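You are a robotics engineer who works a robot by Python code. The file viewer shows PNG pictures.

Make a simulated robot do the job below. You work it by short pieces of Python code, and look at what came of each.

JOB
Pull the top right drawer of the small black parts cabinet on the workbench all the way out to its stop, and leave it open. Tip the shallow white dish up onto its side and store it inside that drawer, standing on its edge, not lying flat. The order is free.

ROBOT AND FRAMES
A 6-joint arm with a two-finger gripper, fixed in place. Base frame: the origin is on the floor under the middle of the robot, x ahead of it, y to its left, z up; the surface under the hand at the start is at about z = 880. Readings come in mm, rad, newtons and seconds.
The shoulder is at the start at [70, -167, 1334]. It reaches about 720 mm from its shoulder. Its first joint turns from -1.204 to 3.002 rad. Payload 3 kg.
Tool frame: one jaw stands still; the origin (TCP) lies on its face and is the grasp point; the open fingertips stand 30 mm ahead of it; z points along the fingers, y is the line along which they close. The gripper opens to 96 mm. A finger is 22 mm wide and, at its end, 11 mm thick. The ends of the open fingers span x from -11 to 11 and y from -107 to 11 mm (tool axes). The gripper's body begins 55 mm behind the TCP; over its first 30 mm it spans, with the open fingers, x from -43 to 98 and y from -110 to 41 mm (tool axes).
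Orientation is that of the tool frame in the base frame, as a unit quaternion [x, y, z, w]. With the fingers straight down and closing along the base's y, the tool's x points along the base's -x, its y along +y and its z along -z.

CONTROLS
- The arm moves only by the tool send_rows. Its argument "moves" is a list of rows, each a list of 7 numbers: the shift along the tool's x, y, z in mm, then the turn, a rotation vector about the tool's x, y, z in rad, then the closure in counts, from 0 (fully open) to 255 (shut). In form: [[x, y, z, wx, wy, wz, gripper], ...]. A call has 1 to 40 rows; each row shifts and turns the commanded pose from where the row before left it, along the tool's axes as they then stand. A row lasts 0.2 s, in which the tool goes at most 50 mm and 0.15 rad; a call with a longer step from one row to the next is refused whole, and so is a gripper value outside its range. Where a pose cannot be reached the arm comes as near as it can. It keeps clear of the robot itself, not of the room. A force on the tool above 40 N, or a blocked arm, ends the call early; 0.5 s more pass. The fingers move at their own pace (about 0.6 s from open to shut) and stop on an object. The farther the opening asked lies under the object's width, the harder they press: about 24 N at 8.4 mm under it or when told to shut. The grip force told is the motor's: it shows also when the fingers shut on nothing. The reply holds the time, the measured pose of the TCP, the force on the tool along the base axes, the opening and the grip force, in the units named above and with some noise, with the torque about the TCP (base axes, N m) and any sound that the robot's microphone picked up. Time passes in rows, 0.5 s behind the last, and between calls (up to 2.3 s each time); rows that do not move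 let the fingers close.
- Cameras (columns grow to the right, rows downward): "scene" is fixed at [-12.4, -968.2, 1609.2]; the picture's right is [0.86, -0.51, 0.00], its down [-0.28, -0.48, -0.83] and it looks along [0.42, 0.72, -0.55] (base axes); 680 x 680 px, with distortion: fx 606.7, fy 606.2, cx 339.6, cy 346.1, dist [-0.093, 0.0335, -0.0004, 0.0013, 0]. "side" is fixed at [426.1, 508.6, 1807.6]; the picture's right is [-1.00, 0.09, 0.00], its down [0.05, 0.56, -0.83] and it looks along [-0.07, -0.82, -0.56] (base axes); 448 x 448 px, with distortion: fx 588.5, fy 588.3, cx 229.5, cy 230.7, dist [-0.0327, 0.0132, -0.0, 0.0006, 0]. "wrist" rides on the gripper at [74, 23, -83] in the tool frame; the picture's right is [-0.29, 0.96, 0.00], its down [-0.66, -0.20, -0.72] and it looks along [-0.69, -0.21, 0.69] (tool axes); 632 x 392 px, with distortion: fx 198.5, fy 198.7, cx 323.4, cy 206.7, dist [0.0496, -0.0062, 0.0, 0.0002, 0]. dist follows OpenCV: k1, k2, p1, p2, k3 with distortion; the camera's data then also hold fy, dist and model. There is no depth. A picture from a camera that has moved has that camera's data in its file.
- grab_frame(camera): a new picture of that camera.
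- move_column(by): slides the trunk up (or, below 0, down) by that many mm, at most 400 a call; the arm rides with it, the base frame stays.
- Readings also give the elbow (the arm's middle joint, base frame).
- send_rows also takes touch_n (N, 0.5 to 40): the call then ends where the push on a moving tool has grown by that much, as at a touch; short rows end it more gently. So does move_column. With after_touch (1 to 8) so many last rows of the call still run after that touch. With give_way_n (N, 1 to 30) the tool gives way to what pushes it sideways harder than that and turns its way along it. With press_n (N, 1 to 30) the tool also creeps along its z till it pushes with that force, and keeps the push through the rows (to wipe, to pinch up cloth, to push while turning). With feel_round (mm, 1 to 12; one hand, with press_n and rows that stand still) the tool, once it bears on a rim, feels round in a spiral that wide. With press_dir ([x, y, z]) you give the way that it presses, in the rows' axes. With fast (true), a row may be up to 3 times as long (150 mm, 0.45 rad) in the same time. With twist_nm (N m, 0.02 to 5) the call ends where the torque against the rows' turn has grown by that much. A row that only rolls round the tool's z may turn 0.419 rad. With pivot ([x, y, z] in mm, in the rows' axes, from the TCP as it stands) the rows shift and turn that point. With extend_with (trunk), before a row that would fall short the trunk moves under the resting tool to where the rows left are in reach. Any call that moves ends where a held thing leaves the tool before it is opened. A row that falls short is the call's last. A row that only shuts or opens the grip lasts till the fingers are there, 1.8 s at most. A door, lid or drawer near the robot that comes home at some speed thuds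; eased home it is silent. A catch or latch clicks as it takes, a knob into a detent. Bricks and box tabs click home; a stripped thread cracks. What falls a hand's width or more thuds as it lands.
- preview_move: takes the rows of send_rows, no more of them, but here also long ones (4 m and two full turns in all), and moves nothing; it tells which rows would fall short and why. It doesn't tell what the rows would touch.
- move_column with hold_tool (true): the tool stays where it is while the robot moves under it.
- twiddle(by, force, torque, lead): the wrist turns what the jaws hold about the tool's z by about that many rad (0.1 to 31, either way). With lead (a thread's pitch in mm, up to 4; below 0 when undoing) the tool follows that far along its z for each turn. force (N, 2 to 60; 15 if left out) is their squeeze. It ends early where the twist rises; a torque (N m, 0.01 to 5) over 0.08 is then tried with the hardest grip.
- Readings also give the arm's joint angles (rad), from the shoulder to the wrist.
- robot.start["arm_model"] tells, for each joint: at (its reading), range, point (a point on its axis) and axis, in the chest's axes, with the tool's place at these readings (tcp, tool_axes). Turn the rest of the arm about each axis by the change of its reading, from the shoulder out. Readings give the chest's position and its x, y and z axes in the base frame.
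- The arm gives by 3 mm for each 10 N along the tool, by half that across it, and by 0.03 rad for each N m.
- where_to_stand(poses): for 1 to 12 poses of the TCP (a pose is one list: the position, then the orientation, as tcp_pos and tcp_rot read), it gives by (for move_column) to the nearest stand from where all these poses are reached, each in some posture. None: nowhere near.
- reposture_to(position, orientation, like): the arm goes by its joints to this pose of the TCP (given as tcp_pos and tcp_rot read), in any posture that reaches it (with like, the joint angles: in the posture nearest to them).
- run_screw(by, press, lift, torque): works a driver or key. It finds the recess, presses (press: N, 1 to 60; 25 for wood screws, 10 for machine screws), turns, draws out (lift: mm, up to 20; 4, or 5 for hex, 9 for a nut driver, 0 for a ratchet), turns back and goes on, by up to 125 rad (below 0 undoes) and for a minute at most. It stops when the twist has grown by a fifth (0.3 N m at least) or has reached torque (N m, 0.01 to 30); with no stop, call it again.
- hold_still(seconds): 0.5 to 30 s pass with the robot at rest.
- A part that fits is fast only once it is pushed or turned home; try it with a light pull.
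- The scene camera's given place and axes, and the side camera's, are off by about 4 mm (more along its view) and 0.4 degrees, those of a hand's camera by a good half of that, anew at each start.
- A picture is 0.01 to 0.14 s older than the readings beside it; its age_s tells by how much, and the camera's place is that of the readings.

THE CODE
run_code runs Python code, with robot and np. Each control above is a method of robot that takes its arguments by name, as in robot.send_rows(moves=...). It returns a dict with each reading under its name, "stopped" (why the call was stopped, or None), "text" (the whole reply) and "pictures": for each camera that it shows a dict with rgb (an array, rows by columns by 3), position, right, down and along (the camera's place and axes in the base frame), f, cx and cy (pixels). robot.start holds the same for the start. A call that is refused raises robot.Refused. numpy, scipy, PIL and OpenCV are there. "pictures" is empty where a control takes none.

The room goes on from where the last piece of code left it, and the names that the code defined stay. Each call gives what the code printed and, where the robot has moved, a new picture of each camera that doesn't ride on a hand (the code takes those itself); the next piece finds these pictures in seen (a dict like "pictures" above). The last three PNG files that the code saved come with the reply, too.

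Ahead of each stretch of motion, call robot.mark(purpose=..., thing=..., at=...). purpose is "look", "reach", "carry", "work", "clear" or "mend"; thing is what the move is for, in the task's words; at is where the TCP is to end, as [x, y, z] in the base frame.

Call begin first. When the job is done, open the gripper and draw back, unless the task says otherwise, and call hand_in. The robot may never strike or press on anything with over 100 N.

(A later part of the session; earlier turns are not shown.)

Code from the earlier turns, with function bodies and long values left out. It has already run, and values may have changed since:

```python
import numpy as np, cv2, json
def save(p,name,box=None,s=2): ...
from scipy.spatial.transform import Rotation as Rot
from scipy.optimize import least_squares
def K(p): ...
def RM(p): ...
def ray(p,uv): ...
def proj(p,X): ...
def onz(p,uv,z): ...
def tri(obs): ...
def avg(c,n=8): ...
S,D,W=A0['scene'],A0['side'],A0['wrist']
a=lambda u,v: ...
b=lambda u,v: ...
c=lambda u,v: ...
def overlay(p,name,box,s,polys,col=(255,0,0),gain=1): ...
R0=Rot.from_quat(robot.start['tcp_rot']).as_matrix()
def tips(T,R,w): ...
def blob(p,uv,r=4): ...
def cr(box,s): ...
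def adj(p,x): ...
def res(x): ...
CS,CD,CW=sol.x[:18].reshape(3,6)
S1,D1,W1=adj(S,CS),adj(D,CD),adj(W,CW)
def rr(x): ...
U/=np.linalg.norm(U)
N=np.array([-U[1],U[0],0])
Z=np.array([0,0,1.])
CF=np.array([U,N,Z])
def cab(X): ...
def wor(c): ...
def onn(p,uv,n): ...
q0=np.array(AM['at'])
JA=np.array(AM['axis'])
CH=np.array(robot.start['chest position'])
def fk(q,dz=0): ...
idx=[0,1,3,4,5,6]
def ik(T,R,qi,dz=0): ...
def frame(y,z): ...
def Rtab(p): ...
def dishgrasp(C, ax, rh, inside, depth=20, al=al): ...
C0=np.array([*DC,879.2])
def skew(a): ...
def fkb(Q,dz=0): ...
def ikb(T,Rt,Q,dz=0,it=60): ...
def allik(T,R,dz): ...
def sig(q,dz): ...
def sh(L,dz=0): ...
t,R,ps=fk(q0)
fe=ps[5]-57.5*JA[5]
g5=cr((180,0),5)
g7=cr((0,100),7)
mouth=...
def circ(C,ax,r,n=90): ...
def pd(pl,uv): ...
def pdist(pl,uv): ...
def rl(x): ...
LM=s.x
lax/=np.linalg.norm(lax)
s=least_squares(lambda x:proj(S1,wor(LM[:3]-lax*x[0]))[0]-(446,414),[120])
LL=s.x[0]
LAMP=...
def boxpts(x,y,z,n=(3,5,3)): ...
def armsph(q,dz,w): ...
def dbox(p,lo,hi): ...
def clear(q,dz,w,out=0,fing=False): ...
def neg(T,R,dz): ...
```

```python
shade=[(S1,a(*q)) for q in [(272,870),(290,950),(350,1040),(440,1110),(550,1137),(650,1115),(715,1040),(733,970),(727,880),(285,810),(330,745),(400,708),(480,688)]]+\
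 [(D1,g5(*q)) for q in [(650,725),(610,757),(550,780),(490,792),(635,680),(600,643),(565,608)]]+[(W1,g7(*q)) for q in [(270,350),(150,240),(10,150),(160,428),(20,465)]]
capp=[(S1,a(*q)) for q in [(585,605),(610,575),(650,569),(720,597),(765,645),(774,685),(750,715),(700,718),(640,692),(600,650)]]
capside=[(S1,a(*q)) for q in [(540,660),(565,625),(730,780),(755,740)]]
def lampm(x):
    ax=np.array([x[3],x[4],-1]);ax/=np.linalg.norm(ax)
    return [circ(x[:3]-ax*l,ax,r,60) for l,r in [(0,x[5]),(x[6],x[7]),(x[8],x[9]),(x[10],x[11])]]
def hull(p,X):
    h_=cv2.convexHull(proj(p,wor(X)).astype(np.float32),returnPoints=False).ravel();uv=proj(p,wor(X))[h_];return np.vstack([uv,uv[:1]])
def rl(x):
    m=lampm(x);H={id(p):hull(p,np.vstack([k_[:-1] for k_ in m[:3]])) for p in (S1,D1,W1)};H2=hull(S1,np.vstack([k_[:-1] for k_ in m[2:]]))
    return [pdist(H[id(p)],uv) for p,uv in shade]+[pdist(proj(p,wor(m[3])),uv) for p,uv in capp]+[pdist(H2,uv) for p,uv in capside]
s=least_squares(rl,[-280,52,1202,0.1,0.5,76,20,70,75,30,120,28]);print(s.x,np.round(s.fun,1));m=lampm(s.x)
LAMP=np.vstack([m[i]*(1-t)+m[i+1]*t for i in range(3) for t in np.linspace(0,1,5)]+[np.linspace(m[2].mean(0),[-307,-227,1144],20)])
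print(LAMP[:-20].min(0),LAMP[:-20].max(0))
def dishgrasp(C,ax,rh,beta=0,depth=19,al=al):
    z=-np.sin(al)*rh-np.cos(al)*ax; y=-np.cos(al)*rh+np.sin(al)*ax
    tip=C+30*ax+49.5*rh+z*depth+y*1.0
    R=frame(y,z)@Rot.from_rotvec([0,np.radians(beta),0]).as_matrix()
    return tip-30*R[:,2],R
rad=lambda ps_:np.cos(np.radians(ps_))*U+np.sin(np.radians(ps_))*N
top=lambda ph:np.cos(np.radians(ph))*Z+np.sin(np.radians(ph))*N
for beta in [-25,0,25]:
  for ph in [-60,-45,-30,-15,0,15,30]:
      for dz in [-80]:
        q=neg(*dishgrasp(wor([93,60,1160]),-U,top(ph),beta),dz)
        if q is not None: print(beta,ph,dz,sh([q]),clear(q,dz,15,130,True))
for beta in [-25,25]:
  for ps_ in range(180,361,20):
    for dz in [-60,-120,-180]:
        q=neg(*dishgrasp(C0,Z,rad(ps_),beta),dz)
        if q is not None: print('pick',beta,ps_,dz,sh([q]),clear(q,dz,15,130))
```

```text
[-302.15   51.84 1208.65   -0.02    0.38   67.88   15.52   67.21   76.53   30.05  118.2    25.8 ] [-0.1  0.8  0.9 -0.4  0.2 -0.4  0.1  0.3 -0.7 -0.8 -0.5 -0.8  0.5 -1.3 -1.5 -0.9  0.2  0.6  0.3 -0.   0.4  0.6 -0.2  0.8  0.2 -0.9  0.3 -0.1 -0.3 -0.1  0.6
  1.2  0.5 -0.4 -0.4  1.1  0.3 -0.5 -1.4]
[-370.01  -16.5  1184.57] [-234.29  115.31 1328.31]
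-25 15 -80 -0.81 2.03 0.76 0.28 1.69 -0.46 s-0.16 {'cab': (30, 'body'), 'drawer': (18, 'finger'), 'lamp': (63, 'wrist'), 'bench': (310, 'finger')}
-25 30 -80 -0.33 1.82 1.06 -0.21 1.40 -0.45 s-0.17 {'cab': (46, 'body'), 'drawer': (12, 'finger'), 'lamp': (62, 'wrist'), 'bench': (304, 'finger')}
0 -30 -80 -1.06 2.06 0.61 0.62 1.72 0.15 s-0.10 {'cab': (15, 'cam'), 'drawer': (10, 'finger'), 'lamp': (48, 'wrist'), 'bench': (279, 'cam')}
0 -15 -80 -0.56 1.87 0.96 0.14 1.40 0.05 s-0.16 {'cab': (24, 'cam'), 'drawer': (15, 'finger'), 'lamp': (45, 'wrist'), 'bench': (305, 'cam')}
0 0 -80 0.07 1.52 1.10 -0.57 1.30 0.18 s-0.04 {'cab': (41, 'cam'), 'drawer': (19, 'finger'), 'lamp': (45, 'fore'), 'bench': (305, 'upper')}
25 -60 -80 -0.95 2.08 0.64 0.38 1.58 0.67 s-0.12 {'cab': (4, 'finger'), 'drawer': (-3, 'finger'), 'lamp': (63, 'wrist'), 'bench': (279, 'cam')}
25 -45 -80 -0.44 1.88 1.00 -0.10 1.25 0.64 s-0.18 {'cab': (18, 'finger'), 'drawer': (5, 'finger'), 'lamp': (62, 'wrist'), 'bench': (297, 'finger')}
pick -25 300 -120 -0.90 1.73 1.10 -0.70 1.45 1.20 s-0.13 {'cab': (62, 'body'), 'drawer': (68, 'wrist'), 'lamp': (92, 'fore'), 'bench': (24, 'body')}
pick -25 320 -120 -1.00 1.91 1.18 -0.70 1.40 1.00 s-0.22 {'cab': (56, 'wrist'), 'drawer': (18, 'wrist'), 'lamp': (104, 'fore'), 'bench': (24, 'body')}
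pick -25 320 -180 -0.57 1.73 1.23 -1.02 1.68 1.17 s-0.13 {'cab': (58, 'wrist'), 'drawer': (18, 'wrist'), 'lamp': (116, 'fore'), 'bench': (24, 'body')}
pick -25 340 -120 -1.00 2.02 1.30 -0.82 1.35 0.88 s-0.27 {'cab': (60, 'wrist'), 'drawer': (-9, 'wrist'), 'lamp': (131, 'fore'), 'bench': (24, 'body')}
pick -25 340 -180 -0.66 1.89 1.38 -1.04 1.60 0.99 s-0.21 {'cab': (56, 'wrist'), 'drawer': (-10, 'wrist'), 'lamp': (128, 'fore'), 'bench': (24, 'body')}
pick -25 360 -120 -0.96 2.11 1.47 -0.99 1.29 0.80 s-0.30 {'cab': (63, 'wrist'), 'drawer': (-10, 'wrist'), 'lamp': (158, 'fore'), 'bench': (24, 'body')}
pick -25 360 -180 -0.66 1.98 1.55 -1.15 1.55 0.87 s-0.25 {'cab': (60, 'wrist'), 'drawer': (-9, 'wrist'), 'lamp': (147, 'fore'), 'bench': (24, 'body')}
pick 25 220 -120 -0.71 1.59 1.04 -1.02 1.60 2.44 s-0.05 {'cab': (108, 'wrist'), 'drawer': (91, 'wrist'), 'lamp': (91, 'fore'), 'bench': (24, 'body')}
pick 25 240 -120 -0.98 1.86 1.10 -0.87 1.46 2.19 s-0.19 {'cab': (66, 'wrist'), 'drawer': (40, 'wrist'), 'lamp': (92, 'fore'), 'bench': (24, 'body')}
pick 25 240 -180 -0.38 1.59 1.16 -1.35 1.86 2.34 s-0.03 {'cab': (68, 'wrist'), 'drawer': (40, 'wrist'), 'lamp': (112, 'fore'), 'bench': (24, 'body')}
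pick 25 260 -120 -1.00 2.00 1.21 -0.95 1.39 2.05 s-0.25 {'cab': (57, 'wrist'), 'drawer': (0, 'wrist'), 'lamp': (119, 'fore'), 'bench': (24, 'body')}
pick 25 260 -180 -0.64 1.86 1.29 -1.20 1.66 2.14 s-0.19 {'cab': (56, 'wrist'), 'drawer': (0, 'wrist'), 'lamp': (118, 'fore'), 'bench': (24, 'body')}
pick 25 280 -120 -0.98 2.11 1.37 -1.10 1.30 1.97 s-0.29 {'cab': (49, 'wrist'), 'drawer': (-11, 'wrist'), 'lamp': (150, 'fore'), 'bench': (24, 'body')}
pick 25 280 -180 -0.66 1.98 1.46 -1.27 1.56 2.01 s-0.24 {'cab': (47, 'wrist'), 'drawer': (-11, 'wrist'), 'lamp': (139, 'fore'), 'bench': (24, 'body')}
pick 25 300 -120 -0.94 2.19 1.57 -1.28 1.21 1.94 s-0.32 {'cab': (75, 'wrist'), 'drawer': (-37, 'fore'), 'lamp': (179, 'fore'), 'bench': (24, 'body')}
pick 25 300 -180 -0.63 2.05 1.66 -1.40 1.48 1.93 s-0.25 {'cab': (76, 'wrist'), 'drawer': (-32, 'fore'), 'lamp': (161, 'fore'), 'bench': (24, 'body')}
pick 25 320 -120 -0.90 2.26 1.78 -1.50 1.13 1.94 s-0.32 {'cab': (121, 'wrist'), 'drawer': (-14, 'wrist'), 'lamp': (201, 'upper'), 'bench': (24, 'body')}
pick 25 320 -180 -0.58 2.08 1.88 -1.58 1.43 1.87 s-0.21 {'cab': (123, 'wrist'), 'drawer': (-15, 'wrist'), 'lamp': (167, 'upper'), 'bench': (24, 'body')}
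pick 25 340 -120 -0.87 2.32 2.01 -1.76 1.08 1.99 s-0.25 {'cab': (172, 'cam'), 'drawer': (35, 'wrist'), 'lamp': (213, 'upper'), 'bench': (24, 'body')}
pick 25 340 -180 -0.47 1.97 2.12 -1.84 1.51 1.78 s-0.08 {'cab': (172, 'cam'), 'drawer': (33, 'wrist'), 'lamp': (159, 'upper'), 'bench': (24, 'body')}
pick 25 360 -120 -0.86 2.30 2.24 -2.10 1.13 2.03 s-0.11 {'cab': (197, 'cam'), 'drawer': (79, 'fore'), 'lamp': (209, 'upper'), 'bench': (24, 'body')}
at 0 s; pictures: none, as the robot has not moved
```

```python
def dishgrasp(C,ax,rh,beta=0,depth=19,gap=0,al=al):
    # fixed jaw outside; the pad's middle (at half depth) lies on the wall's line at rh
    z=-np.sin(al)*rh-np.cos(al)*ax; y=np.cos(al)*rh-np.sin(al)*ax
    mid=C+30*ax+50.5*rh+z*depth/2+y*gap
    R=frame(y,z)@Rot.from_rotvec([0,-np.radians(beta),0]).as_matrix()
    return mid+(depth/2-30)*R[:,2],R
for beta in [8,14]:
  for ph in [-35,-28,-20]:
      for zz in [1160,1235]:
       for dz in [-90,-120]:
        q=neg(*dishgrasp(wor([93,62,zz]),-U,top(ph),beta),dz)
        if q is not None: print(beta,ph,zz,dz,sh([q]),clear(q,dz,13,130,True))
for beta in [8,14]:
  for ps_ in [245,255,265]:
    for dz in [-90,-120]:
        q=neg(*dishgrasp(C0,Z,rad(ps_),beta),dz)
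        if q is not None: print('pick',beta,ps_,dz,sh([q]),clear(q,dz,15,130,True))
for dz in [-90,-120]:
    for n in [27,150]:
        q=neg(wor([79,n,1158]),Rtab(30),dz);print(sh([q]),clear(q,dz,70,n-27))
```

```text
8 -35 1160 -90 -0.78 1.99 0.79 0.35 1.53 -2.84 s-0.15 {'cab': (16, 'body'), 'drawer': (-1, 'finger'), 'lamp': (48, 'wrist'), 'bench': (259, 'body')}
8 -35 1160 -120 -0.74 2.02 0.74 0.35 1.58 -2.78 s-0.14 {'cab': (16, 'body'), 'drawer': (-1, 'finger'), 'lamp': (49, 'wrist'), 'bench': (259, 'body')}
8 -35 1235 -90 -0.77 2.09 0.58 0.42 1.70 -2.69 s-0.10 {'cab': (77, 'finger'), 'drawer': (69, 'body'), 'lamp': (79, 'wrist'), 'bench': (334, 'body')}
8 -28 1160 -90 -0.56 1.90 0.93 0.14 1.39 -2.87 s-0.17 {'cab': (21, 'body'), 'drawer': (2, 'finger'), 'lamp': (47, 'wrist'), 'bench': (260, 'body')}
8 -28 1160 -120 -0.53 1.94 0.89 0.15 1.44 -2.81 s-0.17 {'cab': (21, 'body'), 'drawer': (2, 'finger'), 'lamp': (48, 'wrist'), 'bench': (260, 'body')}
8 -28 1235 -90 -0.53 2.02 0.78 0.20 1.54 -2.75 s-0.16 {'cab': (80, 'finger'), 'drawer': (69, 'body'), 'lamp': (80, 'wrist'), 'bench': (335, 'body')}
8 -28 1235 -120 -0.58 2.08 0.67 0.27 1.62 -2.71 s-0.13 {'cab': (80, 'finger'), 'drawer': (69, 'body'), 'lamp': (80, 'wrist'), 'bench': (309, 'upper')}
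8 -20 1160 -90 -0.31 1.77 1.05 -0.13 1.28 -2.86 s-0.15 {'cab': (29, 'body'), 'drawer': (5, 'finger'), 'lamp': (47, 'wrist'), 'bench': (260, 'body')}
8 -20 1160 -120 -0.29 1.83 1.01 -0.10 1.32 -2.82 s-0.16 {'cab': (29, 'body'), 'drawer': (5, 'finger'), 'lamp': (47, 'wrist'), 'bench': (260, 'body')}
8 -20 1235 -90 -0.31 1.93 0.93 -0.02 1.40 -2.78 s-0.18 {'cab': (81, 'body'), 'drawer': (70, 'body'), 'lamp': (81, 'wrist'), 'bench': (334, 'upper')}
8 -20 1235 -120 -0.34 2.01 0.85 0.06 1.46 -2.75 s-0.18 {'cab': (81, 'body'), 'drawer': (70, 'body'), 'lamp': (81, 'wrist'), 'bench': (308, 'upper')}
14 -35 1160 -90 -0.53 1.90 0.94 0.08 1.35 -2.74 s-0.17 {'cab': (24, 'body'), 'drawer': (-1, 'finger'), 'lamp': (50, 'wrist'), 'bench': (264, 'body')}
14 -35 1160 -120 -0.50 1.94 0.90 0.09 1.40 -2.68 s-0.17 {'cab': (24, 'body'), 'drawer': (-1, 'finger'), 'lamp': (50, 'wrist'), 'bench': (264, 'body')}
14 -35 1235 -90 -0.51 2.02 0.79 0.15 1.50 -2.62 s-0.16 {'cab': (76, 'finger'), 'drawer': (73, 'body'), 'lamp': (84, 'wrist'), 'bench': (337, 'upper')}
14 -35 1235 -120 -0.56 2.09 0.67 0.22 1.59 -2.58 s-0.14 {'cab': (76, 'finger'), 'drawer': (73, 'body'), 'lamp': (85, 'wrist'), 'bench': (310, 'upper')}
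14 -28 1160 -90 -0.31 1.79 1.05 -0.15 1.25 -2.72 s-0.15 {'cab': (29, 'body'), 'drawer': (2, 'finger'), 'lamp': (50, 'wrist'), 'bench': (264, 'body')}
14 -28 1160 -120 -0.30 1.85 1.01 -0.12 1.29 -2.68 s-0.17 {'cab': (29, 'body'), 'drawer': (2, 'finger'), 'lamp': (50, 'wrist'), 'bench': (264, 'body')}
14 -28 1235 -90 -0.31 1.95 0.93 -0.04 1.37 -2.64 s-0.18 {'cab': (79, 'finger'), 'drawer': (73, 'body'), 'lamp': (85, 'wrist'), 'bench': (335, 'upper')}
14 -28 1235 -120 -0.35 2.02 0.84 0.03 1.44 -2.62 s-0.18 {'cab': (79, 'finger'), 'drawer': (73, 'body'), 'lamp': (85, 'wrist'), 'bench': (309, 'upper')}
14 -20 1160 -90 0.03 1.59 1.12 -0.56 1.22 -2.63 s-0.07 {'cab': (37, 'body'), 'drawer': (5, 'finger'), 'lamp': (50, 'fore'), 'bench': (264, 'body')}
14 -20 1160 -120 -0.03 1.70 1.10 -0.43 1.23 -2.63 s-0.12 {'cab': (37, 'body'), 'drawer': (5, 'finger'), 'lamp': (50, 'fore'), 'bench': (264, 'body')}
14 -20 1235 -90 -0.09 1.84 1.05 -0.28 1.27 -2.63 s-0.18 {'cab': (83, 'finger'), 'drawer': (72, 'body'), 'lamp': (87, 'wrist'), 'bench': (328, 'upper')}
14 -20 1235 -120 -0.14 1.94 0.99 -0.17 1.32 -2.64 s-0.19 {'cab': (83, 'finger'), 'drawer': (72, 'body'), 'lamp': (87, 'wrist'), 'bench': (305, 'upper')}
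pick 8 255 -90 -0.88 1.71 1.15 -0.93 1.32 -1.17 s-0.12 {'cab': (91, 'cam'), 'drawer': (57, 'wrist'), 'lamp': (81, 'fore'), 'bench': (7, 'finger')}
pick 8 265 -90 -0.96 1.81 1.18 -0.89 1.27 -1.28 s-0.17 {'cab': (79, 'wrist'), 'drawer': (33, 'wrist'), 'lamp': (87, 'fore'), 'bench': (7, 'finger')}
pick 8 265 -120 -0.63 1.65 1.22 -1.18 1.49 -1.17 s-0.08 {'cab': (81, 'wrist'), 'drawer': (33, 'wrist'), 'lamp': (94, 'fore'), 'bench': (7, 'finger')}
pick 14 245 -90 -0.95 1.75 1.12 -0.86 1.33 -1.06 s-0.14 {'cab': (88, 'cam'), 'drawer': (62, 'wrist'), 'lamp': (79, 'fore'), 'bench': (6, 'finger')}
pick 14 255 -90 -1.01 1.85 1.15 -0.85 1.29 -1.16 s-0.18 {'cab': (77, 'wrist'), 'drawer': (37, 'wrist'), 'lamp': (86, 'fore'), 'bench': (6, 'finger')}
pick 14 255 -120 -0.73 1.71 1.18 -1.10 1.47 -1.07 s-0.11 {'cab': (78, 'wrist'), 'drawer': (37, 'wrist'), 'lamp': (91, 'fore'), 'bench': (6, 'finger')}
pick 14 265 -90 -1.04 1.92 1.19 -0.87 1.26 -1.25 s-0.21 {'cab': (70, 'wrist'), 'drawer': (14, 'wrist'), 'lamp': (99, 'fore'), 'bench': (6, 'finger')}
pick 14 265 -120 -0.81 1.82 1.23 -1.06 1.41 -1.17 s-0.17 {'cab': (71, 'wrist'), 'drawer': (14, 'wrist'), 'lamp': (98, 'fore'), 'bench': (6, 'finger')}
-0.44 2.33 1.35 -1.13 0.89 -2.33 s-0.31 {'cab': (49, 'body'), 'drawer': (50, 'body'), 'lamp': (203, 'body'), 'bench': (293, 'cam')}
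-0.06 2.24 1.92 -1.47 1.09 -1.87 s-0.28 {'cab': (148, 'body'), 'drawer': (50, 'body'), 'lamp': (223, 'body'), 'bench': (293, 'cam')}
-0.40 2.36 1.31 -1.08 0.95 -2.39 s-0.32 {'cab': (49, 'body'), 'drawer': (50, 'body'), 'lamp': (203, 'body'), 'bench': (293, 'cam')}
-0.01 2.29 1.88 -1.38 1.12 -1.95 s-0.32 {'cab': (148, 'body'), 'drawer': (50, 'body'), 'lamp': (223, 'body'), 'bench': (293, 'cam')}
at 0 s; pictures: none, as the robot has not moved
```

```python
from scipy.spatial.transform import Slerp
cur=dict(robot.start)
def pose(r=None):
    r=r or cur; return np.array(r['tcp_pos'],float),Rot.from_quat(r['tcp_rot']).as_matrix()
cnt=lambda w:float(np.clip(255*(1-w/96),0,255))
def torows(path,g,start=None):
    T,R=start or pose();rows=[]
    gs=np.broadcast_to(g,(len(path),))
    for (T1,R1),gg in zip(path,gs):
        rows.append([float(v) for v in [*(R.T@(T1-T)),*Rot.from_matrix(R.T@R1).as_rotvec(),gg]]);T,R=T1,R1
    return rows
def ease(n):
    v=np.minimum(1,np.minimum(np.arange(1,n+1),np.arange(n,0,-1))/3.);return np.cumsum(v)/v.sum()
def bez(Ps,t):
    Ps=[np.array(p,float) for p in Ps]
    while len(Ps)>1: Ps=[p*(1-t)+q*t for p,q in zip(Ps,Ps[1:])]
    return Ps[0]
def curve(T1,R1,via=(),v=35,w=0.12,start=None):
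    T,R=start or pose();sl=Slerp([0,1],Rot.from_matrix([R,R1]))
    for n in range(1,41):
        path=[(bez([T,*via,T1],t),sl(min(t,1)).as_matrix()) for t in ease(n)]
        r=np.array(torows(path,0,(T,R)))
        if np.linalg.norm(r[:,:3],axis=1).max()<=v and np.linalg.norm(r[:,3:6],axis=1).max()<=w: break
    return path
def rep(r):
    global cur
    cur=r;print(r['text']);print('cab',cab(r['tcp_pos']))
def check(path,w,out,fing=False,q=None,dz=None):
    q=np.array(cur['joint angles']) if q is None else q; dz=cur['chest position'][2]-CH[2] if dz is None else dz;best={}
    for T,R in path:
        Q,e=ikb(T,R,q[None],dz,30);q=Q[0];print(' '.join('%.2f'%v for v in q[idx]),'e%.1f s%.2f'%(e[0],sig(q,dz)),clear(q,dz,w,out,fing))
Rg=Rtab(30);Tg=wor([79,27.5,1158.5]);Tpre=Tg-40*Rg[:,2]+7*U
robot.mark(purpose='reach',thing='top right drawer of the parts cabinet',at=Tg.tolist())
rep(robot.move_column(by=-90))
path=curve(Tpre,Rg);rows=torows(path,cnt(70))
pv=robot.preview_move(moves=rows);print(pv['text'])
check(path,70,0,True)
```

```text
t: 1.6
tcp_pos: [306.6, -252.6, 1292.4]
tcp_rot: [0.0, 1.0, 0.0, 0.0]
wrist_force: [0.4, -0.1, -0.4]
torque: [-0.01, 0.03, -0.02]
grip_width: 96.1
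grip_force: 0.1
joint angles: [0.213, 2.489, 0.0, 1.803, -0.635, 1.597, -3.002]
elbow: [53.8, -327.9, 1452.9]
trunk travel left (down, up): [-821.0, 119.0]
chest position: [0.5, -2.1, 1244.6]
chest axes: [[1.0, 0.0, 0.0002], [0.0, 1.0, 0.0019], [-0.0002, -0.0019, 1.0]]
cab [  74.27  284.29 1292.4 ]
every row is in reach
0.19 2.46 1.78 -0.68 1.58 -2.98 e0.0 s-0.46 {'cab': (225, 'finger'), 'drawer': (213, 'finger'), 'lamp': (283, 'body'), 'bench': (368, 'upper')}
0.17 2.43 1.76 -0.74 1.54 -2.92 e0.0 s-0.45 {'cab': (206, 'finger'), 'drawer': (195, 'finger'), 'lamp': (273, 'body'), 'bench': (366, 'upper')}
0.13 2.39 1.73 -0.82 1.47 -2.84 e0.0 s-0.43 {'cab': (178, 'finger'), 'drawer': (167, 'finger'), 'lamp': (258, 'body'), 'bench': (357, 'finger')}
0.08 2.35 1.69 -0.90 1.40 -2.75 e0.0 s-0.41 {'cab': (151, 'finger'), 'drawer': (140, 'finger'), 'lamp': (245, 'body'), 'bench': (344, 'finger')}
0.02 2.33 1.65 -0.97 1.32 -2.67 e0.0 s-0.39 {'cab': (124, 'finger'), 'drawer': (113, 'finger'), 'lamp': (233, 'body'), 'bench': (331, 'finger')}
-0.05 2.33 1.61 -1.03 1.24 -2.59 e0.0 s-0.38 {'cab': (98, 'finger'), 'drawer': (86, 'finger'), 'lamp': (224, 'body'), 'bench': (319, 'finger')}
-0.13 2.33 1.55 -1.07 1.15 -2.50 e0.0 s-0.37 {'cab': (72, 'finger'), 'drawer': (60, 'finger'), 'lamp': (218, 'body'), 'bench': (307, 'finger')}
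-0.23 2.35 1.48 -1.11 1.06 -2.41 e0.0 s-0.35 {'cab': (46, 'finger'), 'drawer': (33, 'finger'), 'lamp': (214, 'body'), 'bench': (295, 'finger')}
-0.30 2.37 1.43 -1.12 1.00 -2.34 e0.0 s-0.34 {'cab': (31, 'finger'), 'drawer': (16, 'finger'), 'lamp': (213, 'body'), 'bench': (287, 'finger')}
-0.34 2.37 1.40 -1.12 0.97 -2.31 e0.0 s-0.34 {'cab': (23, 'finger'), 'drawer': (7, 'finger'), 'lamp': (213, 'body'), 'bench': (283, 'finger')}
at 2 s; pictures: scene, side
```

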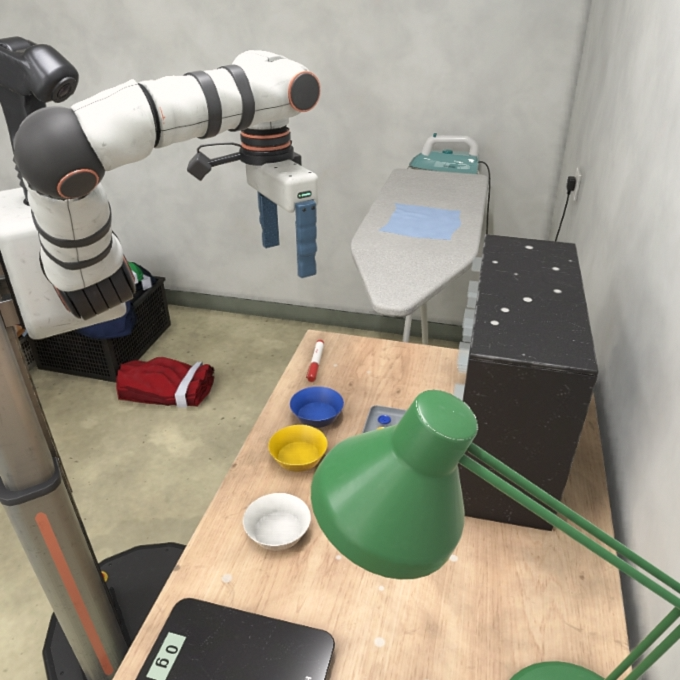

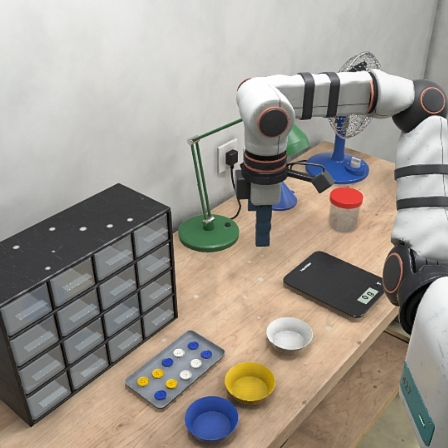

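```python
# wrist camera mount, with the fitted correction, in the tool frame
WP=R0.T@CW[:3];WR=R0.T@CW[3:]
def look(n=6):
    global cur
    o={}
    o['S']=adj(avg('scene',n),CS);o['D']=adj(avg('side',n),CD);o['W0']=avg('wrist',n)
    r=robot.grab_frame(camera='wrist')
    if 'tcp_pos' in r: cur={**cur,**r}
    T,R=pose();o['T'],o['R'],o['w']=T,R,cur['grip_width'];o['W']=adj(o['W0'],np.r_[R@WP,R@WR]);return o
L1=look();print(cur['text'])
rep(robot.send_rows(moves=torows(curve(Tpre,Rg),cnt(70))));print('aim',cab(Tpre),Rot.from_matrix(Rg).as_quat().tolist())
L2=look();print(cur['text'])
def cabm(out=0):
    return [wor([[23.4,out,1141.5],[23.4,out+16,1141.5],[79,out+16,1141.5],[79,out,1141.5],[23.4,out,1141.5]]),wor([[8,out,1170],[96,out,1170],[96,out,1108],[8,out,1108],[8,out,1170]]),wor([[0,0,879],[0,0,1179],[100,0,1179],[200,0,1179],[394,0,1179]])]
overlay(L2['W'],'c.png',(100,40,500,340),3.5,cabm()+tips(L2['T'],L2['R'],L2['w']))
save(L2['W'],'b.png',(100,40,500,340),3.5)
overlay(L2['S'],'a.png',(380,230,520,400),6,cabm()+tips(L2['T'],L2['R'],L2['w']))
```

```text
t: 1.6
tcp_pos: [306.6, -252.6, 1292.4]
tcp_rot: [0.0, 1.0, 0.0, 0.0]
wrist_force: [0.4, -0.1, -0.4]
torque: [-0.01, 0.03, -0.02]
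grip_width: 96.1
grip_force: 0.1
joint angles: [0.213, 2.489, 0.0, 1.803, -0.635, 1.597, -3.002]
elbow: [53.8, -327.9, 1452.9]
trunk travel left (down, up): [-821.0, 119.0]
chest position: [0.5, -2.1, 1244.6]
chest axes: [[1.0, 0.0, 0.0002], [0.0, 1.0, 0.0019], [-0.0002, -0.0019, 1.0]]
t: 4.8
tcp_pos: [481.1, -410.7, 1193.3]
tcp_rot: [0.371, 0.892, -0.097, 0.238]
wrist_force: [0.1, 0.8, -0.3]
torque: [0.01, -0.01, -0.01]
grip_width: 70.0
grip_force: 0.2
joint angles: [-0.314, 2.374, 0.0, 1.424, -1.129, 0.977, -2.3]
elbow: [153.4, -348.0, 1413.3]
joints allow a turn about the tool's z of: [5.236, -0.698]
trunk travel left (down, up): [-821.0, 119.0]
chest position: [-0.2, -3.9, 1244.5]
chest axes: [[1.0, 0.0, -0.0005], [0.0, 1.0, 0.0025], [0.0005, -0.0025, 1.0]]
cab [  86.43   49.14 1193.3 ]
aim [  86.     47.5  1193.14] [0.3707095452794472, 0.8919569131583234, -0.09933132328413659, 0.23899913456412977]
t: 4.8
tcp_pos: [481.1, -410.7, 1193.3]
tcp_rot: [0.371, 0.892, -0.097, 0.238]
wrist_force: [0.1, 0.8, -0.3]
torque: [0.01, -0.01, -0.01]
grip_width: 70.0
grip_force: 0.2
joint angles: [-0.314, 2.374, 0.0, 1.424, -1.129, 0.977, -2.3]
elbow: [153.4, -348.0, 1413.3]
joints allow a turn about the tool's z of: [5.236, -0.698]
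trunk travel left (down, up): [-821.0, 119.0]
chest position: [-0.2, -3.9, 1244.5]
chest axes: [[1.0, 0.0, -0.0005], [0.0, 1.0, 0.0025], [0.0005, -0.0025, 1.0]]
at 5 s; pictures: scene, side, c.png, b.png, a.png
```

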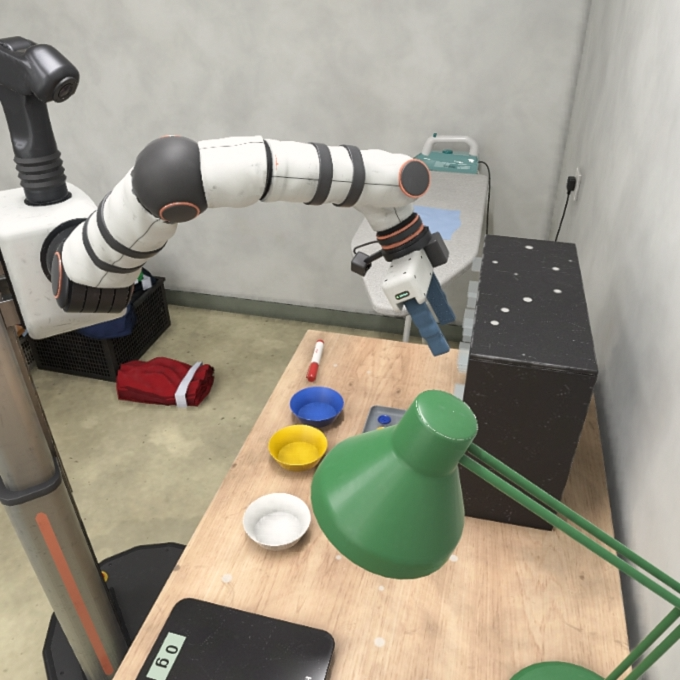

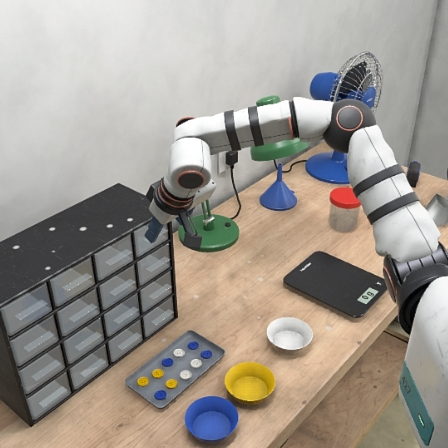

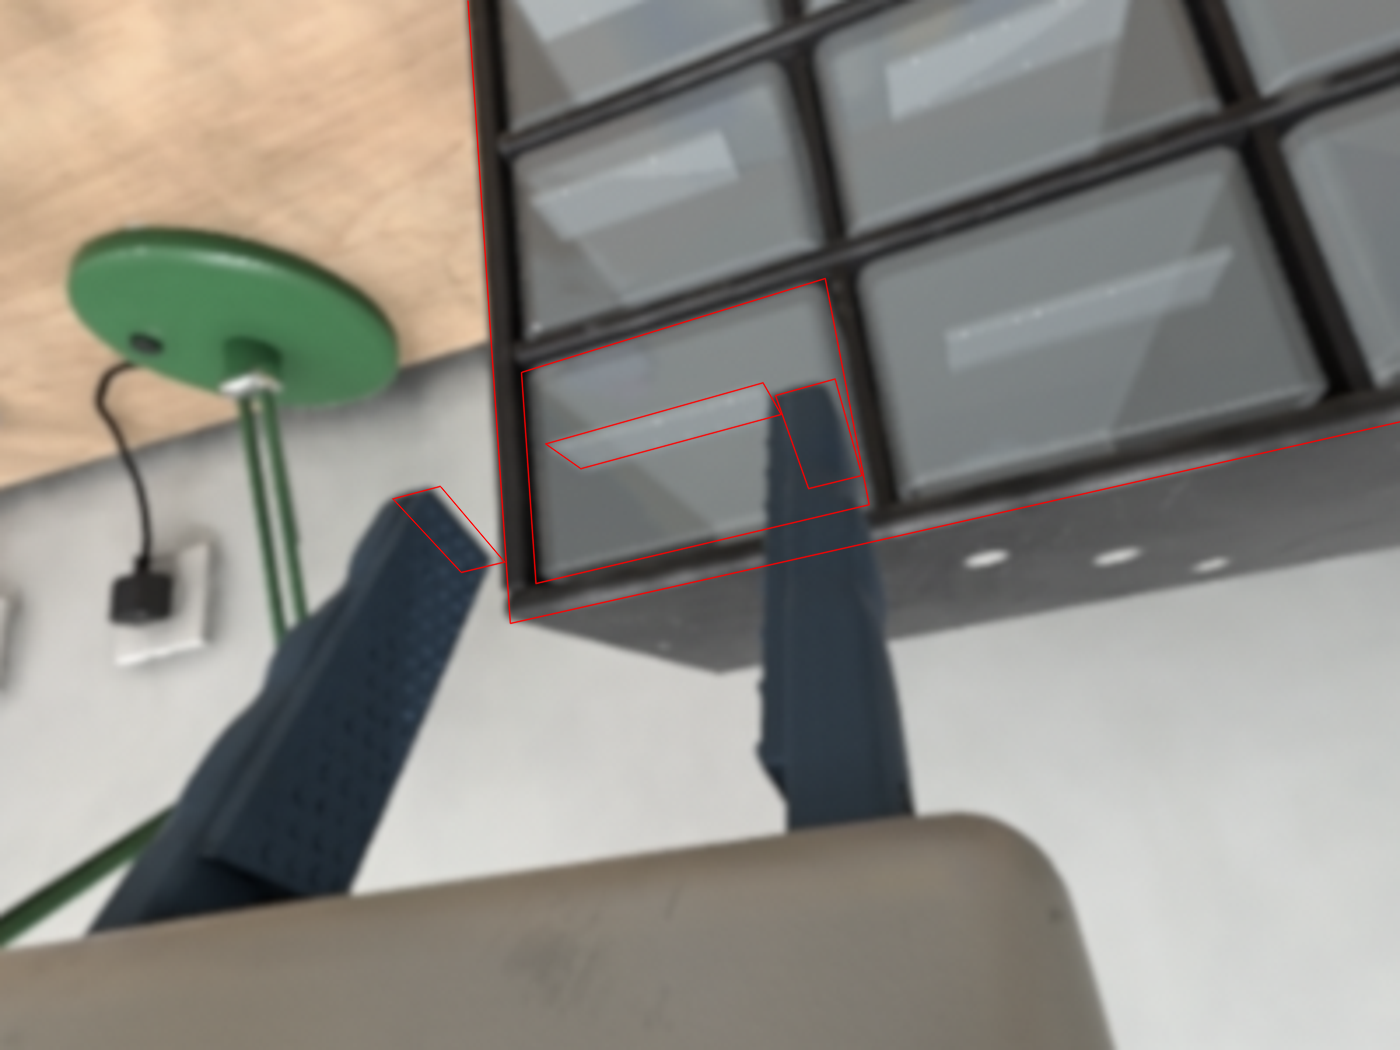

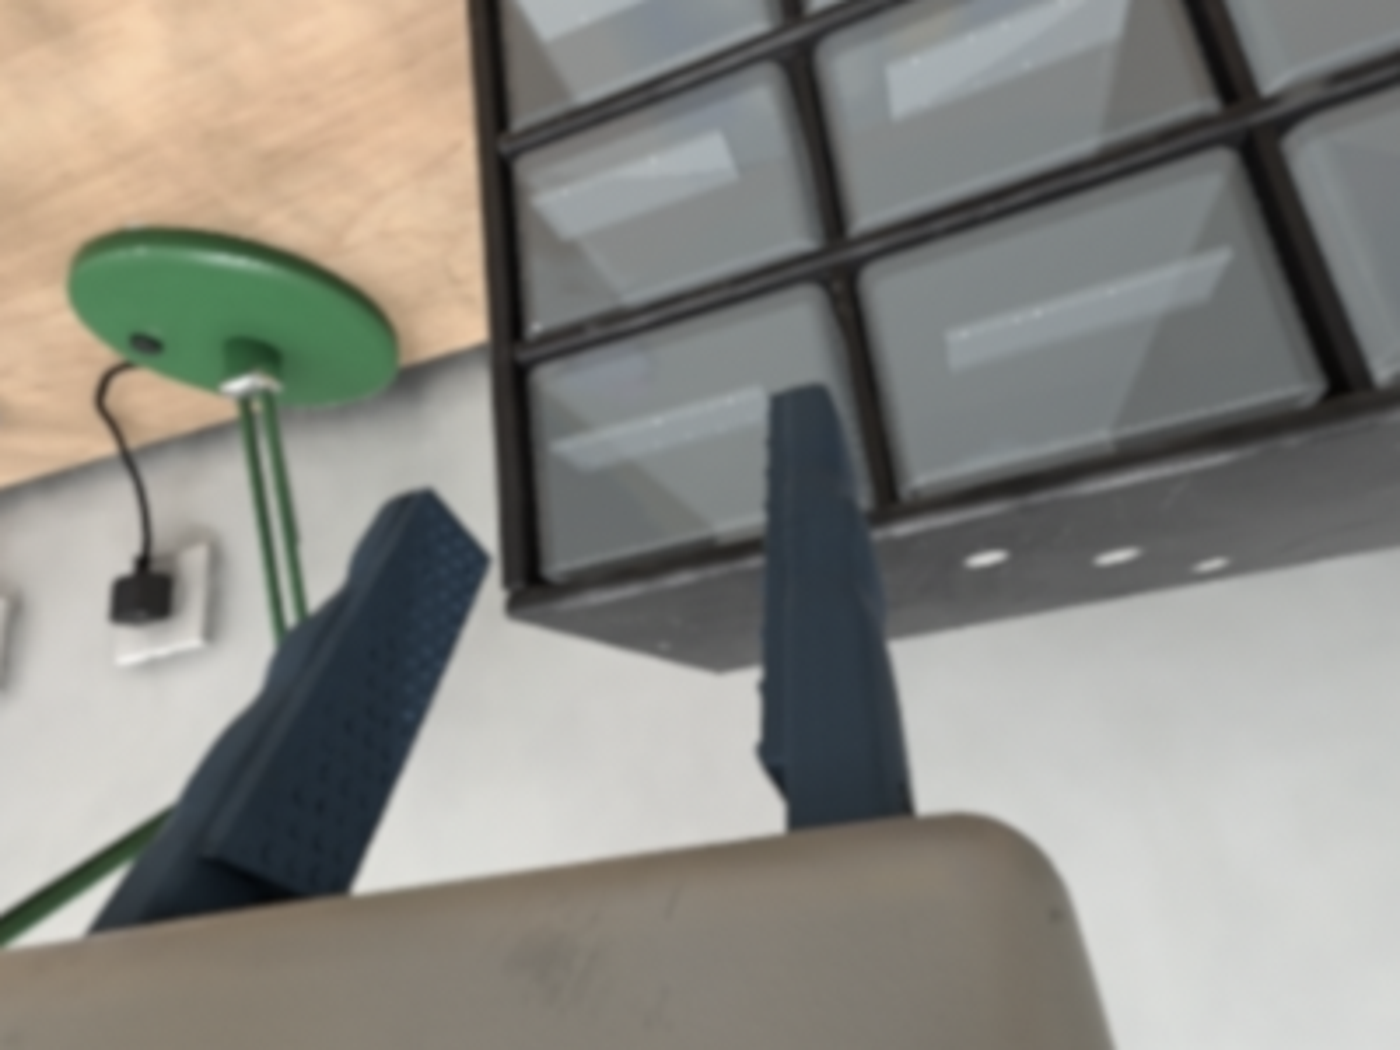

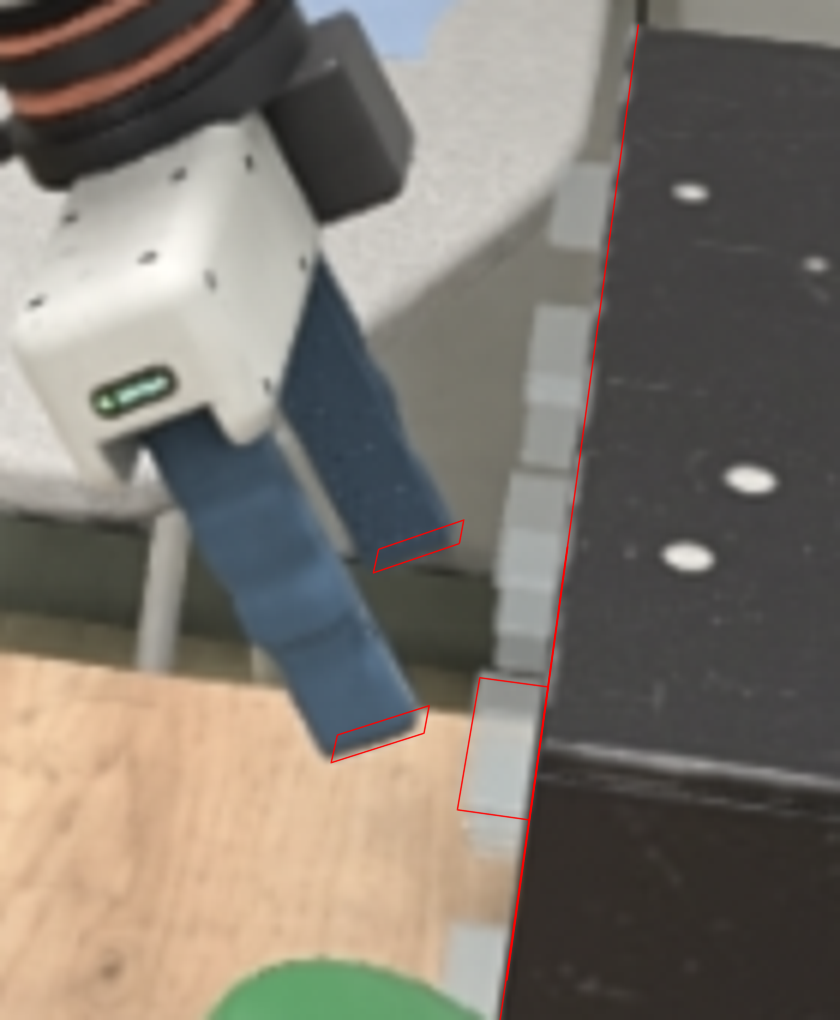

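```python
Tg=wor([78.6,27,1158.5])
path=[(Tg-d*Rg[:,2]+u*U,Rg) for d,u in [(32,7),(20,6),(10,5),(3,3.5),(0,1.2),(0,0)]]
rows=torows(path,cnt(70))+[[0,0,0,0,0,0,cnt(47)]]
rep(robot.send_rows(moves=rows))
L3=look()
overlay(L3['W'],'c.png',(150,80,450,300),4,cabm())
overlay(L3['S'],'a.png',(380,260,520,400),6,cabm())
```

```text
t: 7.1
tcp_pos: [491.5, -431.1, 1156.9]
tcp_rot: [0.37, 0.892, -0.101, 0.24]
wrist_force: [-0.2, 2.3, -0.4]
torque: [-0.01, -0.06, -0.01]
grip_width: 55.6
grip_force: 19.7
joint angles: [-0.428, 2.337, 0.0, 1.365, -1.147, 0.89, -2.321]
elbow: [172.9, -357.2, 1397.1]
joints allow a turn about the tool's z of: [5.236, -0.698]
trunk travel left (down, up): [-821.0, 119.0]
chest position: [0.0, -3.5, 1244.5]
chest axes: [[1.0, 0.0, -0.0008], [0.0, 1.0, 0.0022], [0.0008, -0.0022, 1.0]]
cab [  79.41   27.34 1156.9 ]
at 7 s; pictures: scene, side, c.png, a.png
```

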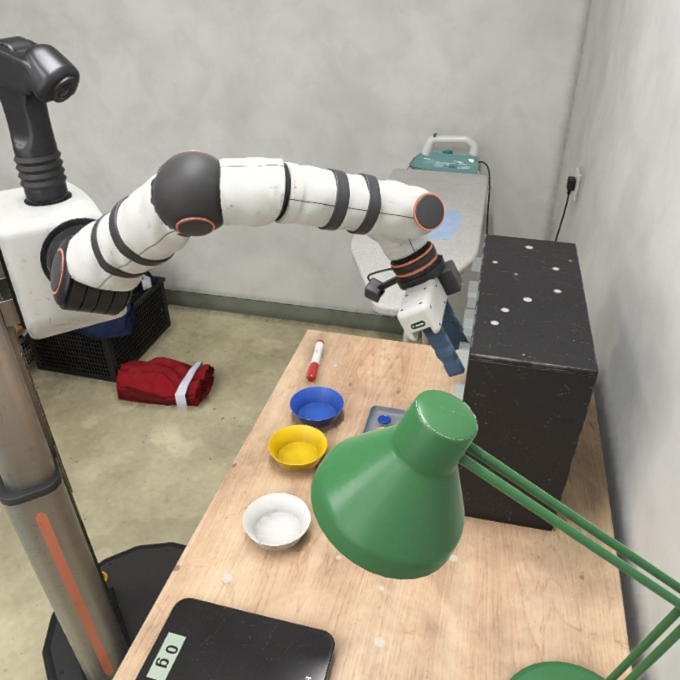

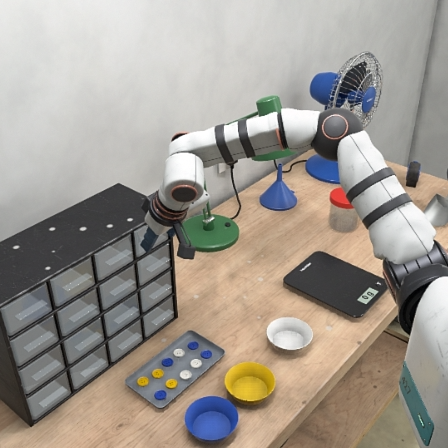

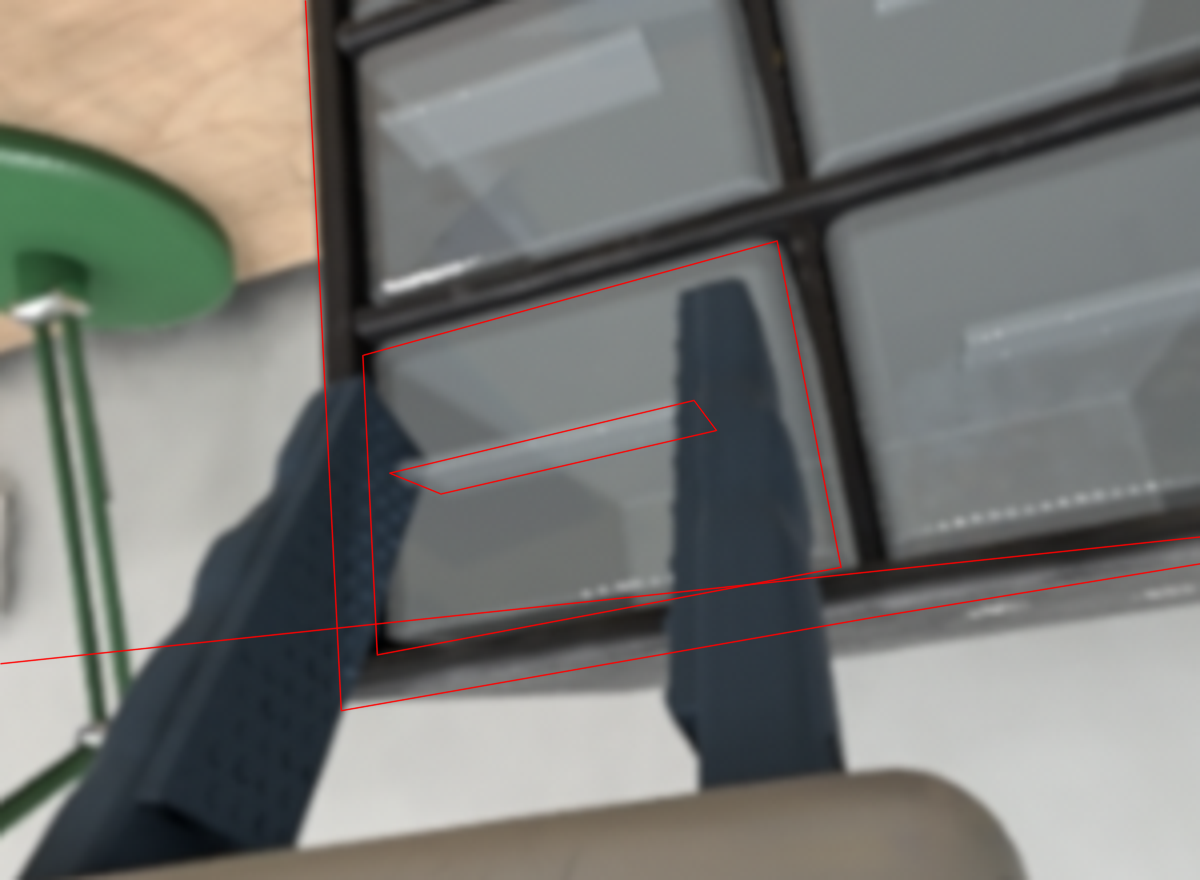

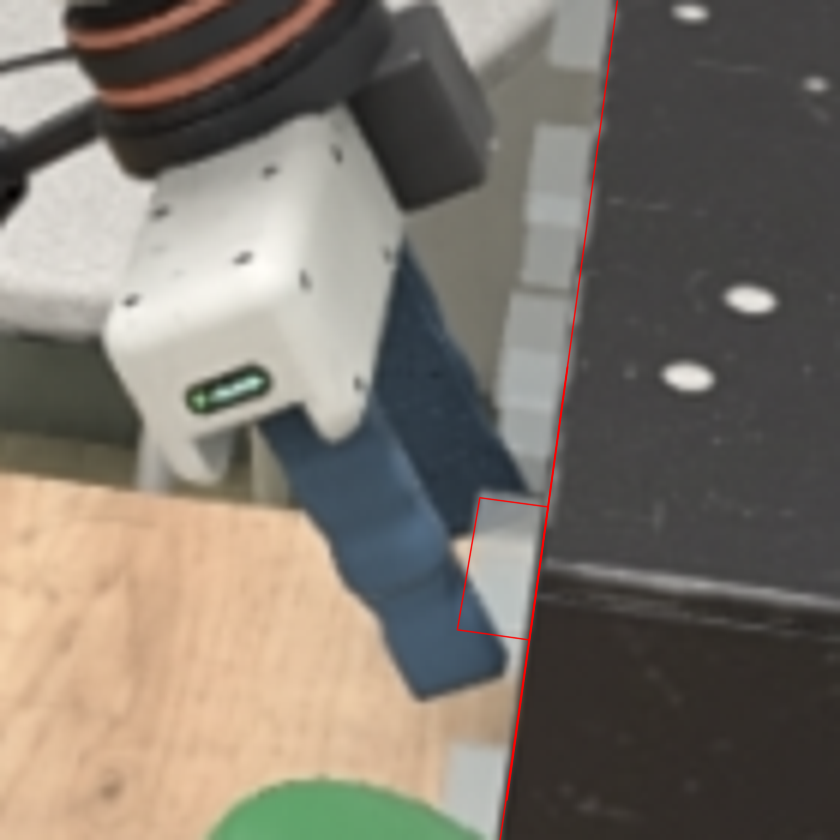

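```python
Tgrip,_=pose()
robot.mark(purpose='work',thing='top right drawer of the parts cabinet',at=(Tgrip+115*N).tolist())
T,R=pose()
rows=torows([(T+d*N,R) for d in np.arange(5,86,5)],cnt(47))
rep(robot.send_rows(moves=rows,touch_n=7,give_way_n=4))
print('F cab',CF@cur['wrist_force'])
L4=look()
overlay(L4['W'],'c.png',(150,60,450,300),4,cabm(cab(L4['T'])[1]-27.3)[:2])
```

```text
t: 11.0
tcp_pos: [433.2, -372.2, 1157.7]
tcp_rot: [0.37, 0.892, -0.1, 0.241]
wrist_force: [0.5, 0.4, -0.4]
torque: [-0.13, -0.07, -0.04]
grip_width: 55.6
grip_force: 20.8
joint angles: [-0.154, 2.265, 0.0, 1.772, -1.414, 1.023, -1.986]
elbow: [123.5, -366.9, 1407.0]
joints allow a turn about the tool's z of: [4.887, -0.873]
trunk travel left (down, up): [-821.0, 119.0]
chest position: [0.1, -3.8, 1244.5]
chest axes: [[1.0, 0.0, -0.0008], [0.0, 1.0, 0.0024], [0.0008, -0.0024, 1.0]]
cab [  79.64  110.22 1157.7 ]
F cab [ 0.64 -0.07 -0.4 ]
at 11 s; pictures: scene, side, c.png
```

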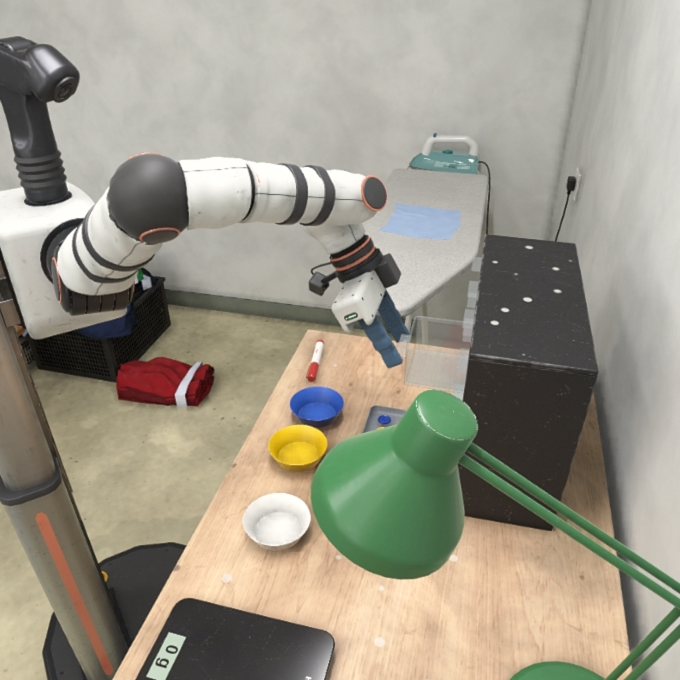

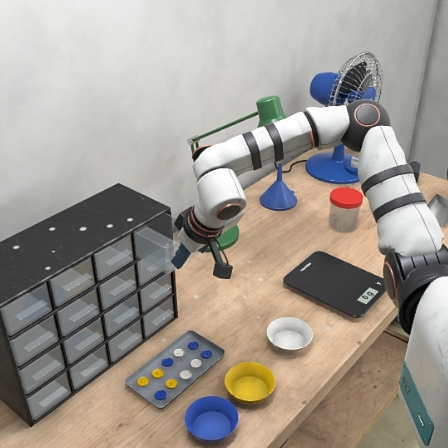

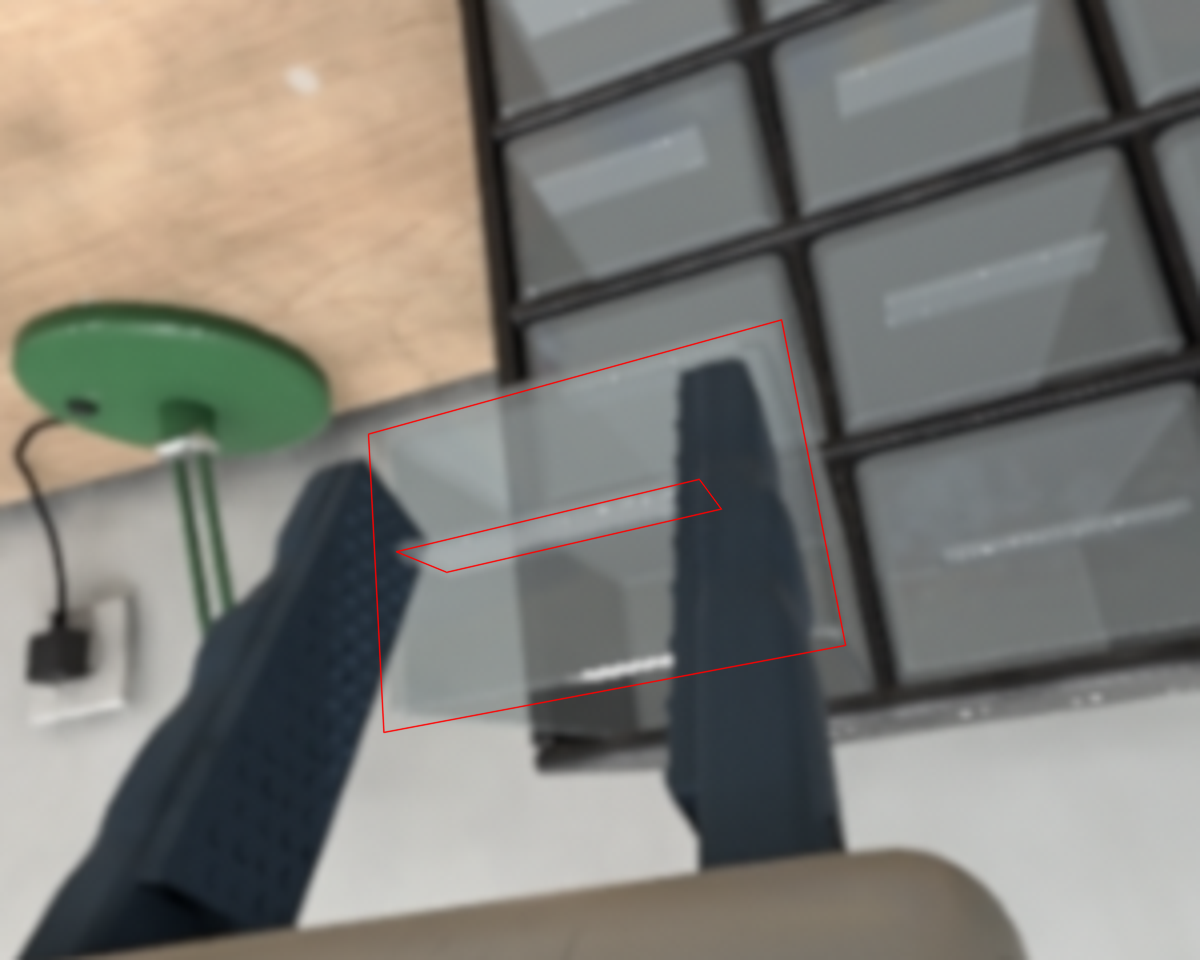

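```python
T,R=pose()
rows=torows([(T+d*N,R) for d in np.arange(2,61,2)],cnt(47))
rep(robot.send_rows(moves=rows,touch_n=4,give_way_n=4))
print('F cab',CF@cur['wrist_force'],'out',cab(pose()[0])[1]-27.3)
L5=look()
overlay(L5['W'],'c.png',(150,60,450,300),4,cabm(cab(L5['T'])[1]-27.3)[:2])
overlay(L5['S'],'a.png',(340,270,520,410),6,cabm(cab(L5['T'])[1]-27.3))
```

```text
t: 16.1
tcp_pos: [404.0, -344.1, 1158.0]
tcp_rot: [0.37, 0.892, -0.1, 0.241]
wrist_force: [1.1, -0.6, 0.6]
torque: [-0.08, -0.07, -0.03]
grip_width: 55.6
grip_force: 20.4
joint angles: [-0.051, 2.253, 0.0, 1.944, -1.47, 1.089, -1.855]
elbow: [103.7, -371.4, 1406.0]
joints allow a turn about the tool's z of: [4.712, -1.047]
trunk travel left (down, up): [-821.0, 119.0]
chest position: [0.3, -4.1, 1244.5]
chest axes: [[1.0, -0.0001, -0.001], [0.0001, 1.0, 0.0026], [0.001, -0.0026, 1.0]]
stopped in row 23: the force on the tool changed by as much as was asked; the commanded pose now lies on the row's line, as far along as the tool got
cab [  78.77  150.73 1158.  ]
F cab [ 0.36 -1.2   0.6 ] out 123.43163908357387
at 16 s; pictures: scene, side, c.png, a.png
```

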